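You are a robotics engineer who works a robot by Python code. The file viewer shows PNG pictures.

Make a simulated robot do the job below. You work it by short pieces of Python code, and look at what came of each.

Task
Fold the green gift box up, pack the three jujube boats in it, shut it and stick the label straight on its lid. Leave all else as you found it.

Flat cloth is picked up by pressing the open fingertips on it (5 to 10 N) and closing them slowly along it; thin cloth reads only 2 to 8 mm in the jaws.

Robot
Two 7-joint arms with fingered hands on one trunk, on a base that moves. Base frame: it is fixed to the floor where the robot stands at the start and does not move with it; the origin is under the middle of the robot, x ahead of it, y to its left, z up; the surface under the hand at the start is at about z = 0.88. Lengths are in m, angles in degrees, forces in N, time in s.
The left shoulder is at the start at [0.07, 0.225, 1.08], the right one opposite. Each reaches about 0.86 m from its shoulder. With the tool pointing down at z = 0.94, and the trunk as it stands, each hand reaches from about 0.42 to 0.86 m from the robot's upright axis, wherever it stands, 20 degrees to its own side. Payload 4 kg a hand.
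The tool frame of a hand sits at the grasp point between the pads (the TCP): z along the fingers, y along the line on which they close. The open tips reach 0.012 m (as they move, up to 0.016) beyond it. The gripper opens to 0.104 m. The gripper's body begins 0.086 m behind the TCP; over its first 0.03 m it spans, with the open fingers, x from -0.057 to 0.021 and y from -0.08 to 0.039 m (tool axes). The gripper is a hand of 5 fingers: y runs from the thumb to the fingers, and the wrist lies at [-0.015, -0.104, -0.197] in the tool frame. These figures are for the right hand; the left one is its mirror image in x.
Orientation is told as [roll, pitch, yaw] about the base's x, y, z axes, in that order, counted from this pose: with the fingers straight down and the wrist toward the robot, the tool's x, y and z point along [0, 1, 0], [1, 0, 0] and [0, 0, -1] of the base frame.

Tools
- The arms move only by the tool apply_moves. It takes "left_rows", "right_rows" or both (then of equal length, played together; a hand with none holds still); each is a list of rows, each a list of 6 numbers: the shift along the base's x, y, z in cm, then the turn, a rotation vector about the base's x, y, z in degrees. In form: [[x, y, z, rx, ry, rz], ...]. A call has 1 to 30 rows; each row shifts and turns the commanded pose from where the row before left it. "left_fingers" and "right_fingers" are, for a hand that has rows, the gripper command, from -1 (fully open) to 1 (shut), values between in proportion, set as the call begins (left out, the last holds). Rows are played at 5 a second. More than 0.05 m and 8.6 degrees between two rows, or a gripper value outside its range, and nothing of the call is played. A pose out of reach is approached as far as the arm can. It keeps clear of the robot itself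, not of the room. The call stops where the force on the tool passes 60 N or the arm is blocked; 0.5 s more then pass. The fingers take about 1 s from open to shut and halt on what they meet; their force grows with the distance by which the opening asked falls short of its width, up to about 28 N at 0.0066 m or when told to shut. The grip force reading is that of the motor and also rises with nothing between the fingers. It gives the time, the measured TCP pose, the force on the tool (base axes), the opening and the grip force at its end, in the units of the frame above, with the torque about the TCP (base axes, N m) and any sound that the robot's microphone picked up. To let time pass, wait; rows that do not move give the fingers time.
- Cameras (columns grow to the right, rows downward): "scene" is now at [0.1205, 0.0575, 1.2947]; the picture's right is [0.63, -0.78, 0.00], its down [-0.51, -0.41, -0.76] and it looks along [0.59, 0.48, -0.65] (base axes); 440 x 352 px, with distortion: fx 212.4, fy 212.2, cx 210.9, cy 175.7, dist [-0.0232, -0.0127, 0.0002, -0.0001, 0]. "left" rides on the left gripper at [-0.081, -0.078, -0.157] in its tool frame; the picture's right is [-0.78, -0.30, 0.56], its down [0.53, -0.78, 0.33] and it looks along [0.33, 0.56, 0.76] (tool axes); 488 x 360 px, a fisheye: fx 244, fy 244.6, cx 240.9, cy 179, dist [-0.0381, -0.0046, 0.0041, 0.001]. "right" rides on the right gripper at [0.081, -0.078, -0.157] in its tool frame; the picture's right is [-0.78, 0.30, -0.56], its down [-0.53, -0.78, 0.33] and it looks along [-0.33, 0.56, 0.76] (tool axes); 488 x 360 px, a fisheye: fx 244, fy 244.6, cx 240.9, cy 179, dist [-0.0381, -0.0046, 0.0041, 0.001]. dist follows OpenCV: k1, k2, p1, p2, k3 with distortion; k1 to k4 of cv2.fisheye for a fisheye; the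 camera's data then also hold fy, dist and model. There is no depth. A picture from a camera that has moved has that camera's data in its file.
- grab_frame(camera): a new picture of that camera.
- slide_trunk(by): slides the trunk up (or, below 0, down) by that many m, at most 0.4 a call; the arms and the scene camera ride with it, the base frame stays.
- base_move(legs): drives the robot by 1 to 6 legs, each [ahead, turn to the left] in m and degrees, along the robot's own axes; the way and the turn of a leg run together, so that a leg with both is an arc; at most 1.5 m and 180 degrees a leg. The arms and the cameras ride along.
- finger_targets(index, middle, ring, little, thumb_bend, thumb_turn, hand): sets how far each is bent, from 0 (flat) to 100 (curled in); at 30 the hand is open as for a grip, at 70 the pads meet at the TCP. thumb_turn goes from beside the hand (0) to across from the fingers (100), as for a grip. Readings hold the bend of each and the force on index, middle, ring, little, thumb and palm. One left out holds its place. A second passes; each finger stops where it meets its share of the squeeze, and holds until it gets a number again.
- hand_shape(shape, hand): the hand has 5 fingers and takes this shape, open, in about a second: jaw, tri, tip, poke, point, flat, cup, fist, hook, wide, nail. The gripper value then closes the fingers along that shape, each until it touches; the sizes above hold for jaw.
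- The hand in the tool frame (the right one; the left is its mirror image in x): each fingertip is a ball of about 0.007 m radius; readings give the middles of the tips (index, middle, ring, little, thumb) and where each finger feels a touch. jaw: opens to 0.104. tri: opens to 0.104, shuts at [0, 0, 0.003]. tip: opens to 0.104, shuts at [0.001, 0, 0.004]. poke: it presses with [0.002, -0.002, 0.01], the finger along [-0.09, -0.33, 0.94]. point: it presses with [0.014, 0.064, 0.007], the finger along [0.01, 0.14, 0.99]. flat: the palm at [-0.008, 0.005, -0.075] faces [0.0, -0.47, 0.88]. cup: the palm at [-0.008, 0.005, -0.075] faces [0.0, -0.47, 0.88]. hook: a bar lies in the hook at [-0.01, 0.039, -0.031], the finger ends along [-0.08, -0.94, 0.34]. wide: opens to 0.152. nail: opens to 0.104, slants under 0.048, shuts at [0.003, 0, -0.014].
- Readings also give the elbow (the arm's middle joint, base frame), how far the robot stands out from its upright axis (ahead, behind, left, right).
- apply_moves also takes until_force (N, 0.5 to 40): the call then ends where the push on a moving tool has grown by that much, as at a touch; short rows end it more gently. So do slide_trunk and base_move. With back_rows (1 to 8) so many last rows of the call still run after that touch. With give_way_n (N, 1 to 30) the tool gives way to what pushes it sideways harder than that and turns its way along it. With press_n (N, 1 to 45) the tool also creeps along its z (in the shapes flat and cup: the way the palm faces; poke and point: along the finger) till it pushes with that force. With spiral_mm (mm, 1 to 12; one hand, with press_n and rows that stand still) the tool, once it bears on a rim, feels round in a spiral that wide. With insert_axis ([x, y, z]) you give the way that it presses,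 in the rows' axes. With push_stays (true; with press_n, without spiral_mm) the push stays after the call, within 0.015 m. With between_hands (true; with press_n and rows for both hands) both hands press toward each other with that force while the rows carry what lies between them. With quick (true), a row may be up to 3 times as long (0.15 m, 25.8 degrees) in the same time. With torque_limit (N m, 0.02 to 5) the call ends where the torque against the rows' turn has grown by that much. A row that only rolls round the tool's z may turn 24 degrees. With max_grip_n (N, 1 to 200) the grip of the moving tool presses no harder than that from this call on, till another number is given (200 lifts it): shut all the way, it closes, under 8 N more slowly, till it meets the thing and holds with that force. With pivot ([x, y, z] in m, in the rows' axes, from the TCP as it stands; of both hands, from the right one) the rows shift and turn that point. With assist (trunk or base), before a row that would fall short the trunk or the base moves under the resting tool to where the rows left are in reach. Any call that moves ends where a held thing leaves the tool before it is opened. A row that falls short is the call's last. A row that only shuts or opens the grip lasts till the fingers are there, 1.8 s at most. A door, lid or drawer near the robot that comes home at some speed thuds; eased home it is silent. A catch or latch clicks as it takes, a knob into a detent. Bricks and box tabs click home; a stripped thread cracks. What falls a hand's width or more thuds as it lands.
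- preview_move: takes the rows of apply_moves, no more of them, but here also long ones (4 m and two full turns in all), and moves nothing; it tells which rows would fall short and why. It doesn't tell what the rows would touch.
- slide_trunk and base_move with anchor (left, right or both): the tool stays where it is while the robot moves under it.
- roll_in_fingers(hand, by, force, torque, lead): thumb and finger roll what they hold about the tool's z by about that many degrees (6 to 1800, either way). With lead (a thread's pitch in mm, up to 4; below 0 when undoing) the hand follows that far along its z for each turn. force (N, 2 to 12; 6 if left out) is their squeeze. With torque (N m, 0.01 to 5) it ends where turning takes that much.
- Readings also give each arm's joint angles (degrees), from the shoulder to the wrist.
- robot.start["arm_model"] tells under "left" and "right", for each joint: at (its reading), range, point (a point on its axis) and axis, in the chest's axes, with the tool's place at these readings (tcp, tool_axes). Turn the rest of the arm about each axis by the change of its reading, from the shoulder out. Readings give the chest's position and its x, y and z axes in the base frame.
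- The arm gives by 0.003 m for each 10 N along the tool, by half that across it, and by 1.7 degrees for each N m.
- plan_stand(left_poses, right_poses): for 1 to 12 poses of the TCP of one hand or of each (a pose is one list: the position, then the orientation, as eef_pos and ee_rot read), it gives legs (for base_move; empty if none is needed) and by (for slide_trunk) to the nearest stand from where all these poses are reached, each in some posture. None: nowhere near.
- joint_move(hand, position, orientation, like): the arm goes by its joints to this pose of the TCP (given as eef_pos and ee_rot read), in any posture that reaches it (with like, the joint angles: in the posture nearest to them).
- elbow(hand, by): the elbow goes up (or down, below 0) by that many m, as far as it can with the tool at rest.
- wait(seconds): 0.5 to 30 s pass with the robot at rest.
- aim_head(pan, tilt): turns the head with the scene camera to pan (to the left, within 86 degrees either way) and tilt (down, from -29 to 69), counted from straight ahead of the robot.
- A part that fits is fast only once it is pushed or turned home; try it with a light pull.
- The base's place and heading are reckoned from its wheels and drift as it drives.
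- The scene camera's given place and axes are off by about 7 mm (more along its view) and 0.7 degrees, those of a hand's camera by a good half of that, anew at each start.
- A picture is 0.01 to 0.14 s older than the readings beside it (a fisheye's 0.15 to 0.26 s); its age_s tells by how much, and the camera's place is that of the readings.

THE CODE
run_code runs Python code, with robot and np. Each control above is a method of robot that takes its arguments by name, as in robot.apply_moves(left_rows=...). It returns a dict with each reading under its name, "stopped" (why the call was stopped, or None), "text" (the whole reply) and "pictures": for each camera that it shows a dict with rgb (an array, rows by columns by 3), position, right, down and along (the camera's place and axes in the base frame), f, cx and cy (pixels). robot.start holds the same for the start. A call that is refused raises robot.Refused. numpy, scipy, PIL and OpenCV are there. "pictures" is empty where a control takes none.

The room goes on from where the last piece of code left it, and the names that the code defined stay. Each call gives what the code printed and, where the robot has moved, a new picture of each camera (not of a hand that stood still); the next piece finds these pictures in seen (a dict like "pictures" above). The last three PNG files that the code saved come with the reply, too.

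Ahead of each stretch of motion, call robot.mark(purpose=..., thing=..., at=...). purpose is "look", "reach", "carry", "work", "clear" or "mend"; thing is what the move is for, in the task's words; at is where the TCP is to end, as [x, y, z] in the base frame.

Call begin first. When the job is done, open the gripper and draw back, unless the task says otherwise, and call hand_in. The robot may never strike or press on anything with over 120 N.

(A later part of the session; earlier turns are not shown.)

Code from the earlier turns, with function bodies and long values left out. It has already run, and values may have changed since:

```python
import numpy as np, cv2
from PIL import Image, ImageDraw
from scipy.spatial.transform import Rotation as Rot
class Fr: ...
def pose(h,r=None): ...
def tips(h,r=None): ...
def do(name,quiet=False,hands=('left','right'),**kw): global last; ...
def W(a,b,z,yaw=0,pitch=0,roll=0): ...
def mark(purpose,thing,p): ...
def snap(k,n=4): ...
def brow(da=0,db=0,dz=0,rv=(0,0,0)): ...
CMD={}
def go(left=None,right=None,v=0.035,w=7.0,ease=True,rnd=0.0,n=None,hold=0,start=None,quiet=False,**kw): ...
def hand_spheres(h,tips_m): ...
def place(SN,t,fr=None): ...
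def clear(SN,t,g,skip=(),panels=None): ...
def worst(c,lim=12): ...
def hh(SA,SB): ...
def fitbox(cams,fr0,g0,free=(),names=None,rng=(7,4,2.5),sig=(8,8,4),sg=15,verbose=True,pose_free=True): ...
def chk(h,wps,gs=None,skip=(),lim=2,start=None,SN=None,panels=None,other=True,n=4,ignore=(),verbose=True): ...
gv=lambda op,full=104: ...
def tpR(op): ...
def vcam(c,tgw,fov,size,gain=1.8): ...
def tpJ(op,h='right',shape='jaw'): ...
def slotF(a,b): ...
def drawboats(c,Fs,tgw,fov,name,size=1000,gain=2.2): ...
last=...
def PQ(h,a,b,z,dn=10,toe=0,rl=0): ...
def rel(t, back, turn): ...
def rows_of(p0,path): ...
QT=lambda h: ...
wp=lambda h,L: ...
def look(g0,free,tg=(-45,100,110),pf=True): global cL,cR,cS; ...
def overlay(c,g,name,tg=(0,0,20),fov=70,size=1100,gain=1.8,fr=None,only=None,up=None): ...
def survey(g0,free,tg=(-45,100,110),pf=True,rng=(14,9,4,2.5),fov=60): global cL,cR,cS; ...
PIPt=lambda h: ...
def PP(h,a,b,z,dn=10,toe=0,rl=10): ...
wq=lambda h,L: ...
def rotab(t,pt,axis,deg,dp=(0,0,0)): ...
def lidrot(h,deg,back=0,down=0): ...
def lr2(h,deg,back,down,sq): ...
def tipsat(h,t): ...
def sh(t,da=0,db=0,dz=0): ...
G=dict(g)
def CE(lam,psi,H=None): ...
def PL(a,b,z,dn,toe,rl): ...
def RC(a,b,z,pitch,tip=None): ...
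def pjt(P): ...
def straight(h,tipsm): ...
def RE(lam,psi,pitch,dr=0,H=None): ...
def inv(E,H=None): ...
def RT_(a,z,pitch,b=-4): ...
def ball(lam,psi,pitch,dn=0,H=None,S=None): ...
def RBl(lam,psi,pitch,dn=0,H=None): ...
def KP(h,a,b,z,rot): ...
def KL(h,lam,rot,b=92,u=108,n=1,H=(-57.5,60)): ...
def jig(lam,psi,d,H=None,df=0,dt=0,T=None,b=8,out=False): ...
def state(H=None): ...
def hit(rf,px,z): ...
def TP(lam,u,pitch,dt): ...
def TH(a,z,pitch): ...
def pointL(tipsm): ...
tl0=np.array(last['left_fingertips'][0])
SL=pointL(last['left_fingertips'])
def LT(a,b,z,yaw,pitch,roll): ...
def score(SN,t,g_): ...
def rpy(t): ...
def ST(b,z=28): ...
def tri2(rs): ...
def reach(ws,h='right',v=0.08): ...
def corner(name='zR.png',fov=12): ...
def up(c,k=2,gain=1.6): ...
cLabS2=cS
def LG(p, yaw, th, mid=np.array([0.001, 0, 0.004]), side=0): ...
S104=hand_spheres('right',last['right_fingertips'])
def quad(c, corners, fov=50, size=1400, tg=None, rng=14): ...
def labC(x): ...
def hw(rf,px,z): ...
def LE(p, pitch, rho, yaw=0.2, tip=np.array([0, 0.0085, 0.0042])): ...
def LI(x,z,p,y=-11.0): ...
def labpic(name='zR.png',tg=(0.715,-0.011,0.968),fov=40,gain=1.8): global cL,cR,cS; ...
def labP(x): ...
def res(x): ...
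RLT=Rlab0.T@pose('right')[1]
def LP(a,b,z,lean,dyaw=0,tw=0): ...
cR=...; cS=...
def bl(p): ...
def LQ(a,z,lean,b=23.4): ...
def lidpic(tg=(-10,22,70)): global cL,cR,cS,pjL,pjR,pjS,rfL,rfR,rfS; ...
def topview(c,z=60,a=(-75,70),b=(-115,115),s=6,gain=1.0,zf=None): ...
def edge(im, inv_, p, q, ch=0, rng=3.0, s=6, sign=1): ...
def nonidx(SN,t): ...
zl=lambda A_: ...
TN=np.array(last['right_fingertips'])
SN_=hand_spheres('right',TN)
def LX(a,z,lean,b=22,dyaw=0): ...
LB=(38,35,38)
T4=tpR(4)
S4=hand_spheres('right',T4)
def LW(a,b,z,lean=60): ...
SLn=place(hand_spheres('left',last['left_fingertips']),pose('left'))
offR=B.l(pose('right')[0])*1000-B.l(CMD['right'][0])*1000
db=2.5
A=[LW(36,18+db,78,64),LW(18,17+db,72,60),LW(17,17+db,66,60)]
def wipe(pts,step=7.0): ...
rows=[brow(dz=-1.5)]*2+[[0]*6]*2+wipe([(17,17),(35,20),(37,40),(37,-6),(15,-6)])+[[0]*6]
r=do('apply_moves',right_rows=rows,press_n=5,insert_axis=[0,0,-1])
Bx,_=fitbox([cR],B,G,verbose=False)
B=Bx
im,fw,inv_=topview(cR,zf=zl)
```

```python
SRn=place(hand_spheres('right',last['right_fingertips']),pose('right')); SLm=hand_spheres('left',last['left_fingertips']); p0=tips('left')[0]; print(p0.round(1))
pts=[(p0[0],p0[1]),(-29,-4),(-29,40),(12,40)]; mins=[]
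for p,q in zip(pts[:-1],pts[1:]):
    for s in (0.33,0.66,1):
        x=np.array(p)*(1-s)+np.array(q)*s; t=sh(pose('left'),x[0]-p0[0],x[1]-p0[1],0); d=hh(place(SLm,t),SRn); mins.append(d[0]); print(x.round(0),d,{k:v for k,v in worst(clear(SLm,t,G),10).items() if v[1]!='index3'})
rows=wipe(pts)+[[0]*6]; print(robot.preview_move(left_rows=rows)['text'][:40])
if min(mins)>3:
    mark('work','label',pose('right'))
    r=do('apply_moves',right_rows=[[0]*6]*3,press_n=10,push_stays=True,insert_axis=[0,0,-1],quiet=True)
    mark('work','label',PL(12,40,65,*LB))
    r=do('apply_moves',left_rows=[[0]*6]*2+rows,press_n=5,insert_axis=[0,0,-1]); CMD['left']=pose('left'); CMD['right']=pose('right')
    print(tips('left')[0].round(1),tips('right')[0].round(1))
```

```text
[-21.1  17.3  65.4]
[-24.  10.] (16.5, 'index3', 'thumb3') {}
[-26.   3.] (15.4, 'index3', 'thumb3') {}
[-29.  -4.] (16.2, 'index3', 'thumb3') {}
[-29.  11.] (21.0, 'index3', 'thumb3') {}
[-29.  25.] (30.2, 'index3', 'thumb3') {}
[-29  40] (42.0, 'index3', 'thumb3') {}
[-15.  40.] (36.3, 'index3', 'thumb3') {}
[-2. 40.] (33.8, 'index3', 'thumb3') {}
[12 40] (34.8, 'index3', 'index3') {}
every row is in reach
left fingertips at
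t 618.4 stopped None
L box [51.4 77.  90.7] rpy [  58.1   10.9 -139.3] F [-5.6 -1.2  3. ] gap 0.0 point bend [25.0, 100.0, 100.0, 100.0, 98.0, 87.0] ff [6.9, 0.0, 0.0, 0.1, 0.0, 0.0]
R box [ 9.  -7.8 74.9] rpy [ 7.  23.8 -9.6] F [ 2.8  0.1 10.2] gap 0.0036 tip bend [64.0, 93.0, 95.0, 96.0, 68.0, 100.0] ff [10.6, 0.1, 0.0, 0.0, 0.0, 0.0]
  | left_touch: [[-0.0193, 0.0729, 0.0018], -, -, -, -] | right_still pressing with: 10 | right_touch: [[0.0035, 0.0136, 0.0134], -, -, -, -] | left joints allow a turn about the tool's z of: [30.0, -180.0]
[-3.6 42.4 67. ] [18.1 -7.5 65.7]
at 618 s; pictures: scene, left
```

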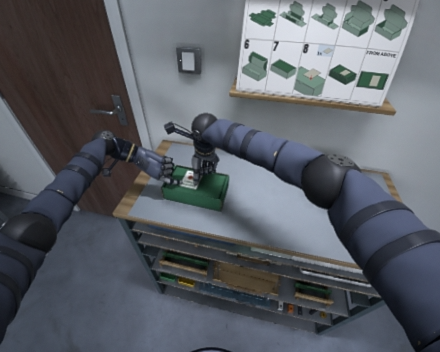

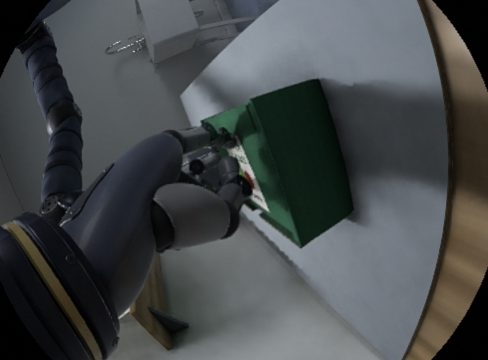

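```python
lidpic((0,18,60))
best=None
for dy in (-6,-10,-14,-18):
    o=B.w(np.array([2,0,0])/1000); Bx,_=fitbox([cR,cS],Fr(o[0],o[1],B.yaw+dy,o[2]),G); print(dy,bl(Bx.o),round(Bx.yaw-B.yaw,2))
    if dy==-10: Bt=Bx
Bsave=B; B=Bt
im,fw,inv_=topview(cR,zf=zl); Image.fromarray(np.clip(im*1.5,0,255).astype(np.uint8)).save('zS.png'); B=Bsave
```

```text
pinch [ 6.2 -5.9 72.4] [[18.1 -7.5 65.7]
 [-0.9 -6.3 76.1]]
edges 66 med 0.79 shift [-2.  -1.7 -1.8] sd [0.3 0.4 0.3] {}
-6 [-0.2 -1.5  0. ] -7.85
edges 67 med 0.76 shift [-2.  -1.7  2.2] sd [0.3 0.3 0.3] {}
-10 [-0.2 -1.3  0. ] -7.83
edges 81 med 0.94 shift [ 5.4 -3.8 -0. ] sd [0.5 0.4 0.3] {}
-14 [ 6.3 -5.   0. ] -14.03
edges 61 med 0.87 shift [ 4.1 -2.7  2.8] sd [0.5 0.4 0.4] {}
-18 [ 5.  -3.8  0. ] -15.25
at 618 s; pictures: zR.png, zS.png
```

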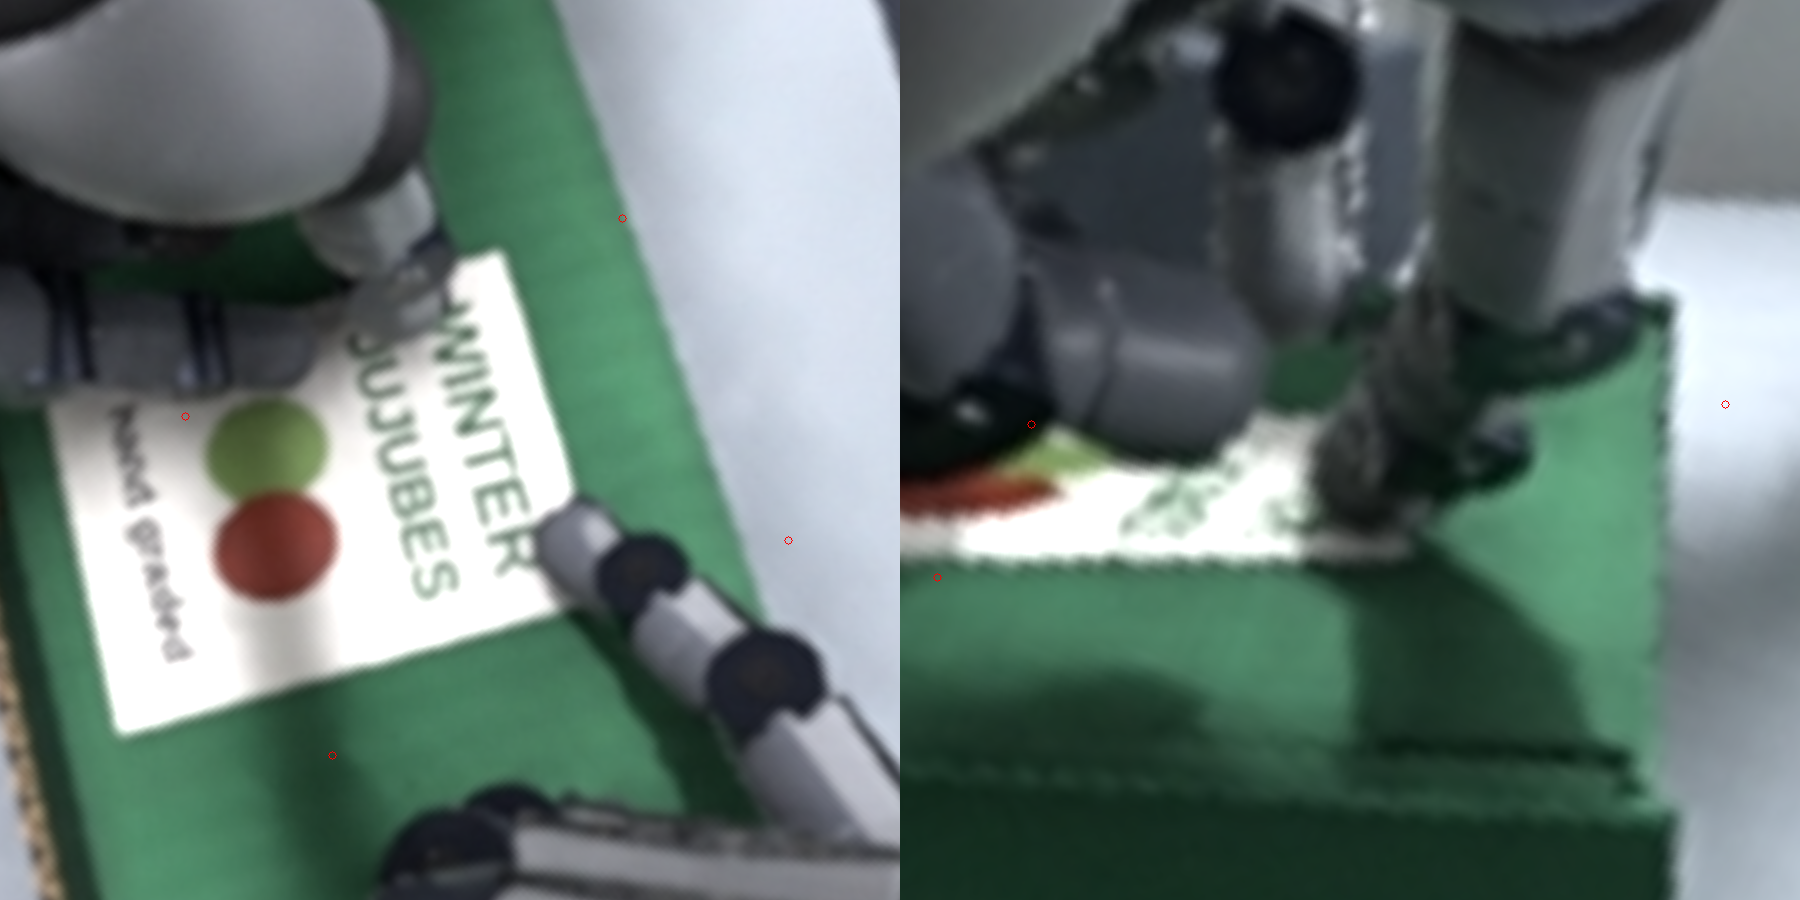

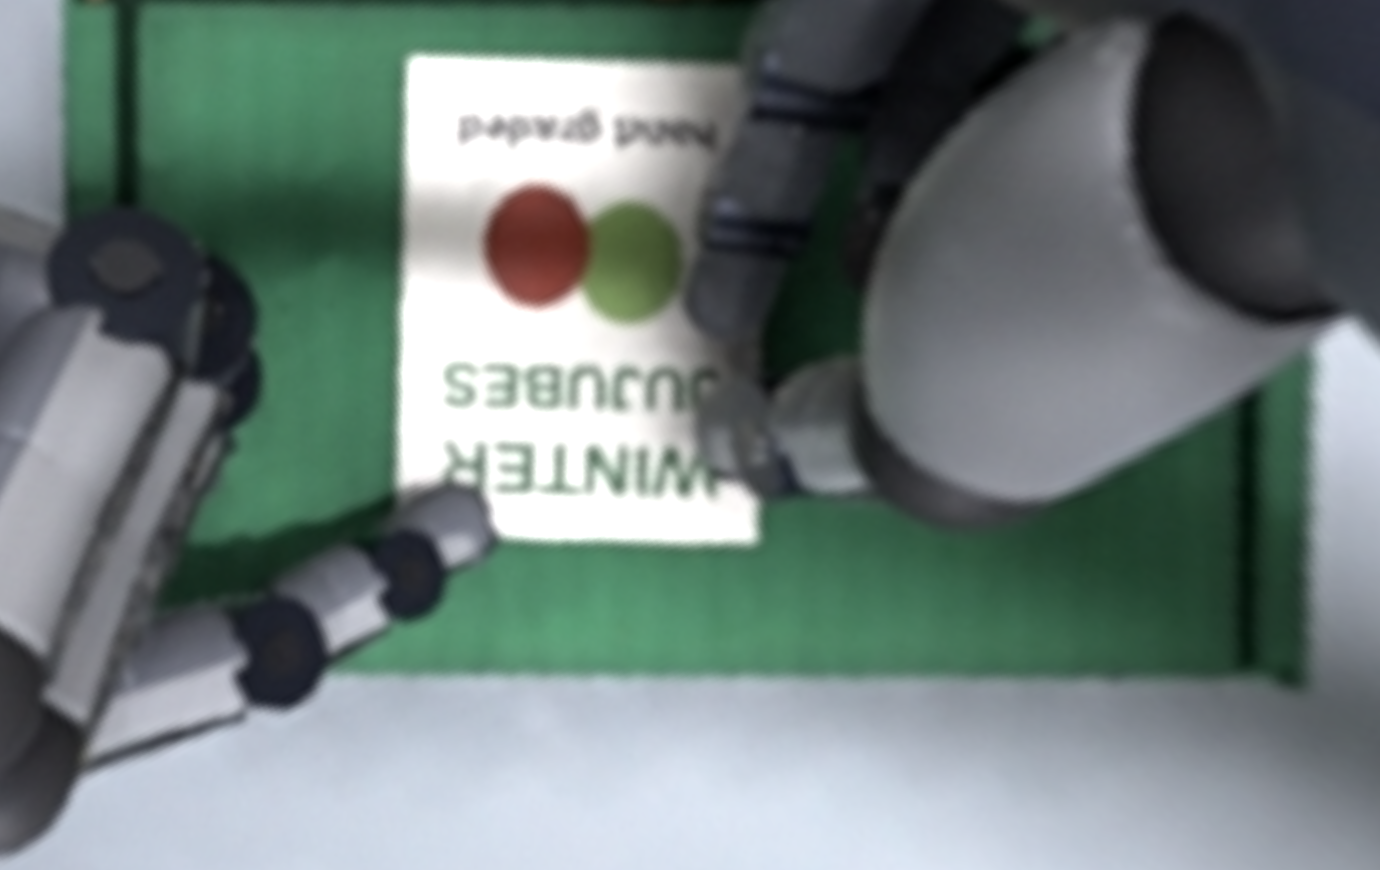

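```python
o=Bt.w(np.array([15.7,0.5,0])/1000); Bx,_=fitbox([cR,cS],Fr(o[0],o[1],Bt.yaw,o[2]),G); print(bl(Bx.o),round(Bx.yaw-B.yaw,2)); dyaw=Bx.yaw-B.yaw
B=Bx; LB3=(38,35-dyaw*1.0,38)
t0=pose('left'); pt=bl(t0[0]+t0[1]@tl0); print('undeflected tip',pt,tips('left')[0].round(1),tips('right')[0].round(1))
def LD(a,b,z): return (B.w(np.array([a,b,z])/1000)-t0[1]@tl0,t0[1])
Lw=[LD(pt[0]-8,pt[1],74),LD(-6,39,78),LD(2,39,71)]
SRn=place(hand_spheres('right',last['right_fingertips']),pose('right'))
print([hh(place(SL,t),SRn) for t in Lw],worst(clear(SL,LD(2,39,64),G),12),reach(Lw,'left'))
mark('work','label',LD(2,39,65))
r=go(left=Lw,v=0.007,w=3,rnd=0.003,start='cmd',quiet=True); print(tips('left')[0].round(1))
r=do('apply_moves',left_rows=[brow(dz=-2)]*2+[[0]*6]*3,press_n=6,insert_axis=[0,0,-1]); CMD['left']=pose('left'); CMD['right']=pose('right')
print(tips('left')[0].round(1),tips('right')[0].round(1))
```

```text
edges 97 med 0.94 shift [ 0.4 -0.1  0.3] sd [0.2 0.3 0.2] {}
[15.8 -3.1  0. ] -7.51
undeflected tip [-20.8  44.9  67.9] [-25.2  42.6  67. ] [ 2.9 -4.  65.7]
[(37.4, 'index3', 'thumb3'), (30.3, 'index3', 'thumb3'), (28.7, 'index3', 'index3')] {'lid': (-0.3, 'index3'), 'iL': (11.4, 'thumb2'), 'sL': (11.8, 'thumb2')} every row is in reach
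[13.6 36.8 65.9]
t 622.8 stopped None
L box [57.2 77.7 89.5] rpy [  58.9   11.5 -130.2] F [-0.   2.4  7. ] gap 0.0002 point bend [29.0, 100.0, 100.0, 100.0, 98.0, 87.0] ff [7.3, 0.0, 0.0, 0.1, 0.1, 0.0]
R box [-5.7 -4.9 72.3] rpy [ 6.7 24.1 -2.3] F [ 2.8 -0.7  9.6] gap 0.0059 tip bend [67.0, 93.0, 95.0, 96.0, 68.0, 100.0] ff [9.2, 0.0, 0.1, 0.0, 0.0, 0.1]
  | left_mean force: [-0.83, 1.49, 6.39] | left_touch: [[-0.0178, 0.0678, 0.0066], -, -, -, -] | right_mean force: [2.98, -0.92, 9.41] | right_still pressing with: 10 | right_touch: [[0.0039, 0.0121, 0.012], -, -, -, -] | left joints allow a turn about the tool's z of: [10.0, -180.0]
[15.7 37.7 65.6] [ 1.8 -3.3 65.4]
at 623 s; pictures: scene, left
```

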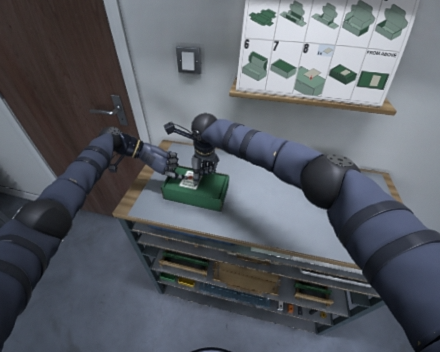

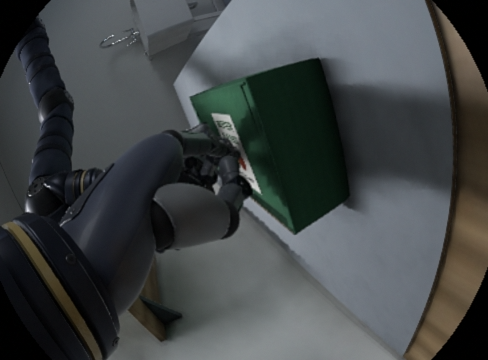

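```python
R1_=sh(CMD['right'],0,0,15); R2_=sh(CMD['right'],-6,-8,45); L1_=sh(CMD['left'],0,0,15); L2_=sh(CMD['left'],-14,18,45)
RF=W(-75,-85,200,0,2,4); LF=PL(-120,165,170,30,25,25)
mark('clear','green gift box',RF)
r=go(right=[R1_,R2_],left=[L1_,L2_],v=0.02,rnd=0.004,start='cmd',quiet=True)
print(tips('right')[0].round(1),tips('left')[0].round(1))
CMD['right']=pose('right'); CMD['left']=pose('left')
ok=chk('right',[RF],G,SN=S104,lim=3,other=True,n=6) and chk('left',[LF],G,SN=SL,lim=3,n=6); print(reach([RF]),reach([LF],'left'))
if ok:
    r=go(right=[RF],left=[LF],v=0.035,w=6,start='cmd',right_fingers=-1,max_grip_n=200)
    cR=snap('right',6); cS=snap('scene',6); cL=snap('left',6)
    Bx,Gx=fitbox([cR,cS,cL],B,G,free=('lid',)); print(bl(Bx.o),round(Bx.yaw-B.yaw,2),Gx['lid']); B=Bx
    im,fw,inv_=topview(cR,zf=zl); Image.fromarray(np.clip(im*1.4,0,255).astype(np.uint8)).save('zS.png')
    tgL=B.w(np.array([0,0,45])/1000)
    i1,_,_=vcam(cS,tgL,21,900,1.3); i2,_,_=vcam(cL,tgL,34,900,1.8); Image.fromarray(np.hstack([i1,i2])).save('zR.png')
```

```text
[ -5.3 -14.1 106.1] [  0.   55.2 105.6]
clear {}
clear {}
every row is in reach every row is in reach
t 626.7 stopped None
L box [-81.8 212.7 191. ] rpy [  62.7    9.9 -123.5] F [0.1 0.8 0.1] gap 0.0002 point bend [29.0, 100.0, 100.0, 100.0, 98.0, 87.0] ff [0.1, 0.1, 0.0, 0.1, 0.0, 0.1]
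R box [-78.1 -82.9 200.5] rpy [4.4 2.  0.1] F [0.2 0.4 0.5] gap 0.1041 tip bend [30.0, 93.0, 95.0, 96.0, 33.0, 97.0] ff [0.0, 0.1, 0.0, 0.1, 0.0, 0.1]
  | left joints allow a turn about the tool's z of: [50.0, -170.0] | right joints allow a turn about the tool's z of: [130.0, -220.0]
edges 327 med 0.7 shift [ 6.5 -1.4 -5.7] sd [0.2 0.2 0.1 0.2] {'lid': 89.5}
[ 6.5 -1.4  0. ] -5.72 89.4856672296988
at 627 s; pictures: scene, right, left, zS.png, zR.png
```

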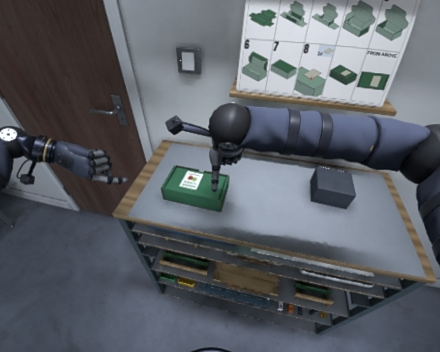

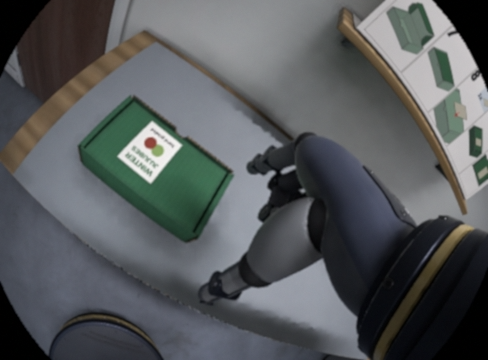

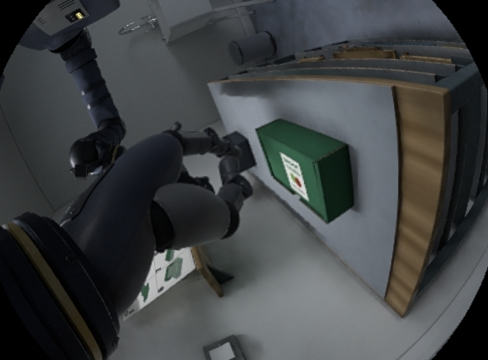

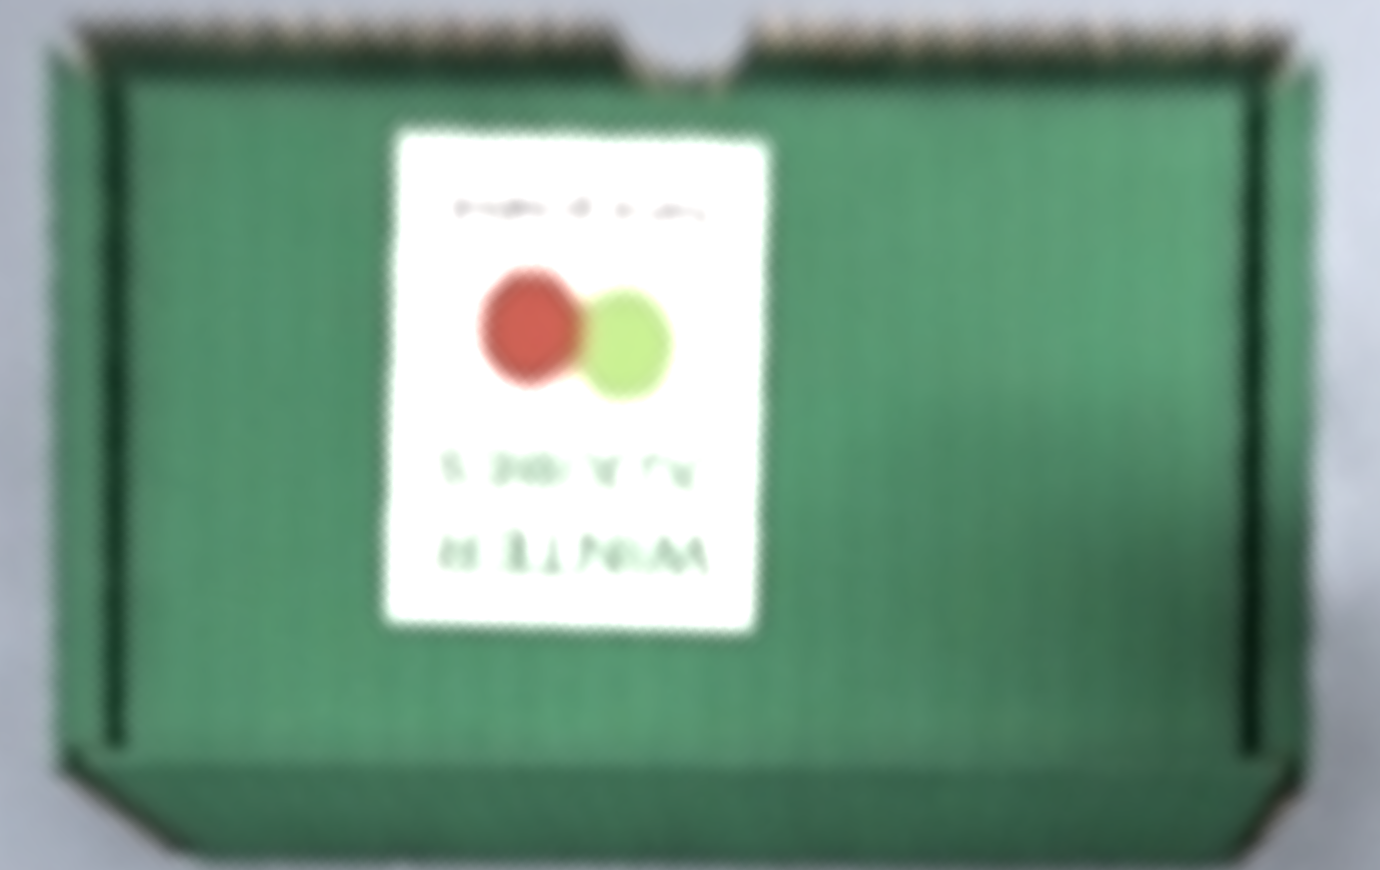

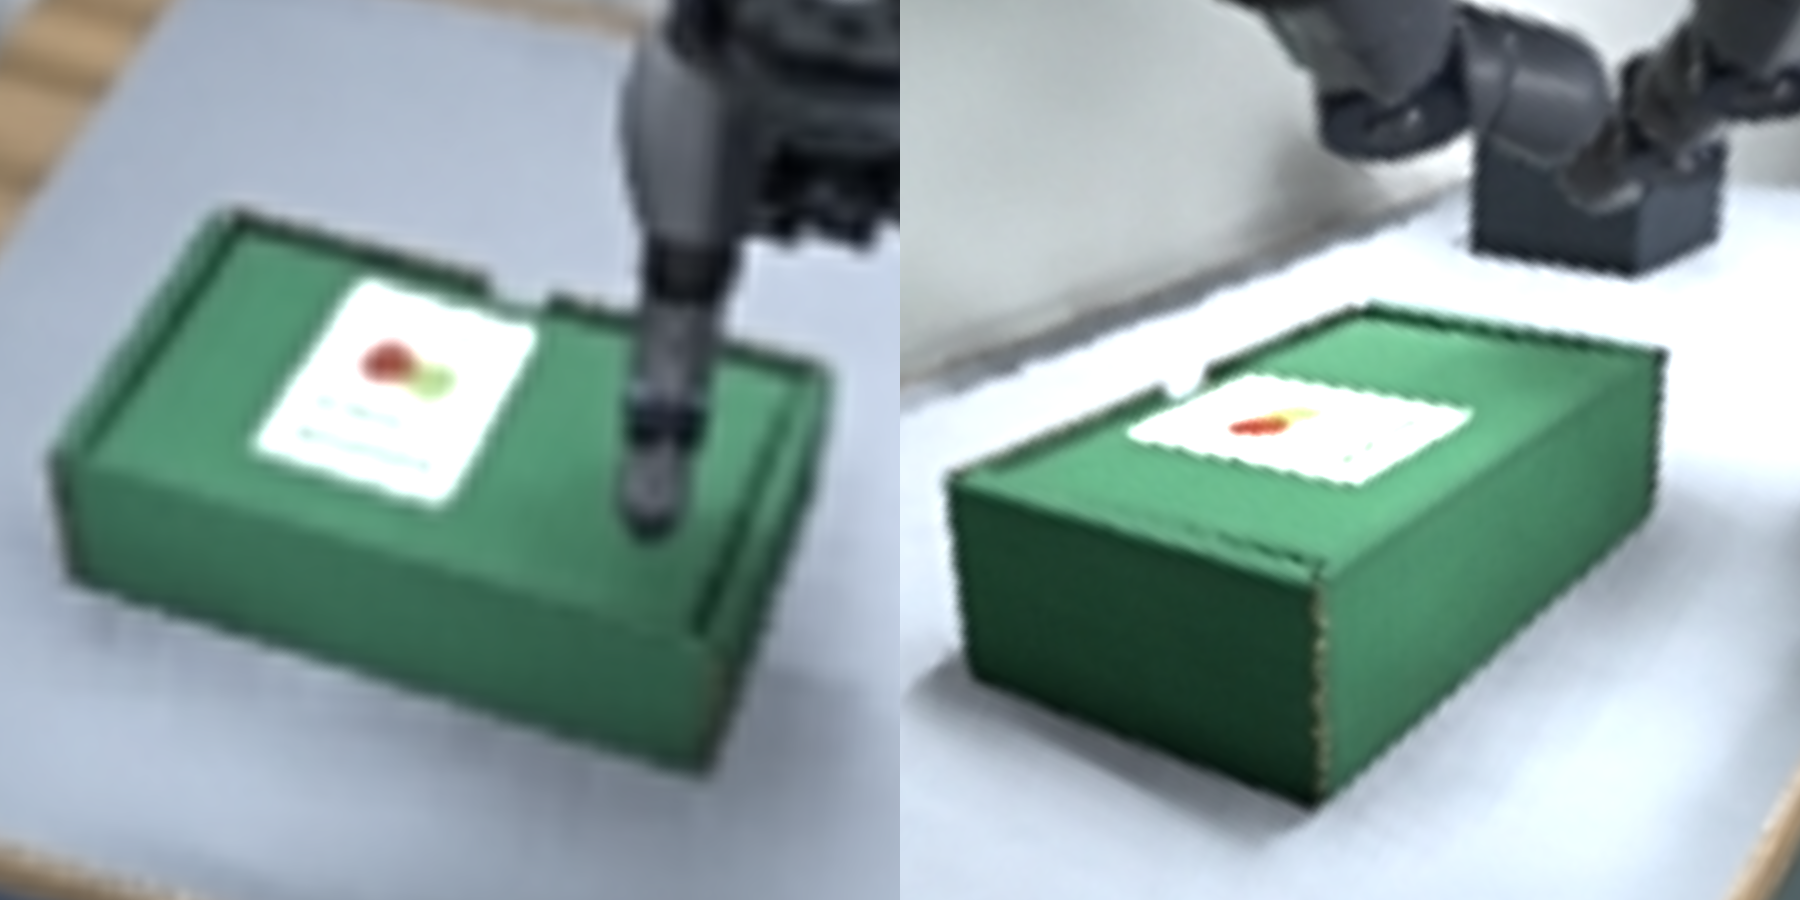

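```python
mark('clear','green gift box',pose('left'))
SJo=hand_spheres('left',tpJ(104,'left')); print(worst(clear(SJo,pose('left'),G),60),worst(clear(hand_spheres('right',tpJ(104)),pose('right'),G),60))
do('hand_shape',shape='jaw',hand='left',quiet=True); r=do('hand_shape',shape='jaw',hand='right')
cR=snap('right',6); cS=snap('scene',6); cL=snap('left',6)
im,fw,inv_=topview(cR,zf=zl)
print('rear',edge(im,inv_,(-35,-6),(-35,46)),'front',edge(im,inv_,(47,-8),(47,44)))
print('left',edge(im,inv_,(-30,50),(42,50)),'right',edge(im,inv_,(-30,-12),(42,-12)))
print('box sides',edge(im,inv_,(-45,105.5),(50,105.5),ch=2),edge(im,inv_,(-45,-104),(50,-104),ch=2))
a_=up(cS,3,1.2); b_=up(cLabS2,3,1.2); Image.fromarray(np.hstack([a_[350:850,300:1200],b_[350:850,300:1200]])).save('zS.png')
```

```text
{} {}
t 628.5 stopped None
L box [-107.6  202.9  191.4] rpy [  62.7    9.9 -117.8] F [-0.4  0.6  0.5] gap 0.1039 jaw bend [30.0, 30.0, 30.0, 32.0, 30.0, 97.0] ff [0.1, 0.1, 0.1, 0.0, 0.1, 0.0]
R box [-75.7 -89.2 200. ] rpy [4.3 2.1 5.8] F [0.2 0.4 0.1] gap 0.0997 jaw bend [32.0, 32.0, 35.0, 43.0, 30.0, 97.0] ff [0.2, 0.0, 0.0, 0.0, 0.0, 0.0]
rear (np.float64(-1.41), array([-35.,  20.]), 0.04) front (np.float64(-0.99), array([45.9, 18. ]), 0.08)
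left (np.float64(-1.54), array([ 6. , 50.3]), 0.11) right (np.float64(-1.24), array([  6. , -10.8]), 0.08)
box sides (np.float64(0.41), array([  2.5, 106.7]), 0.1) (np.float64(-0.55), array([   2.5, -102.7]), 0.15)
at 629 s; pictures: scene, right, left, zS.png
```

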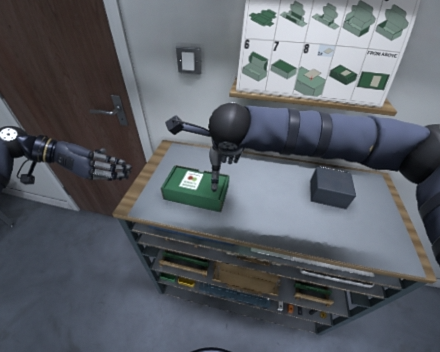

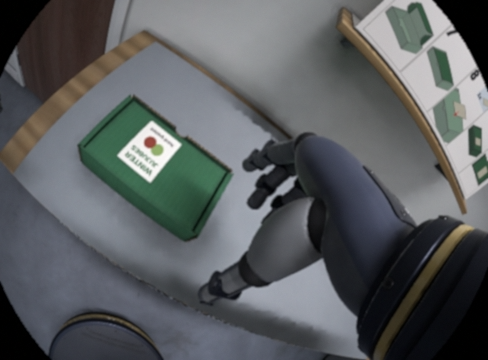

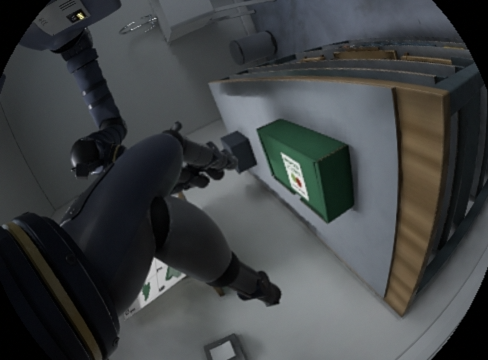

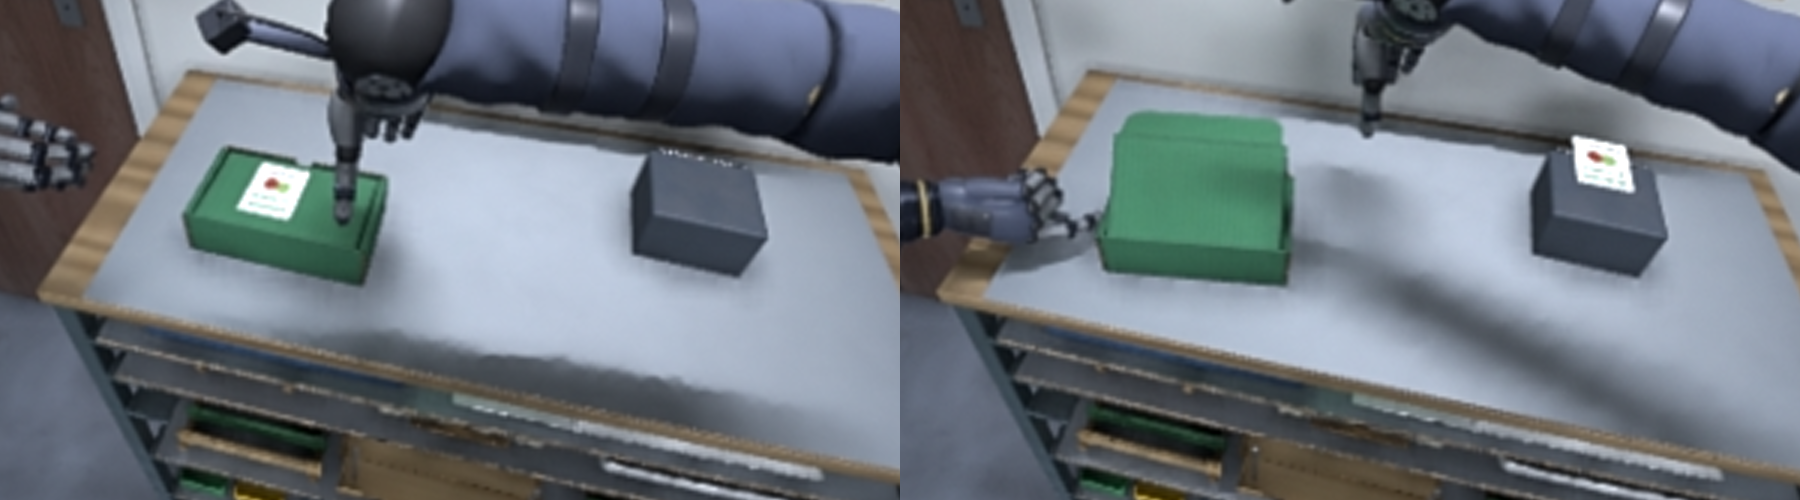

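Request:
hand_in()

```text
Handed in.
```

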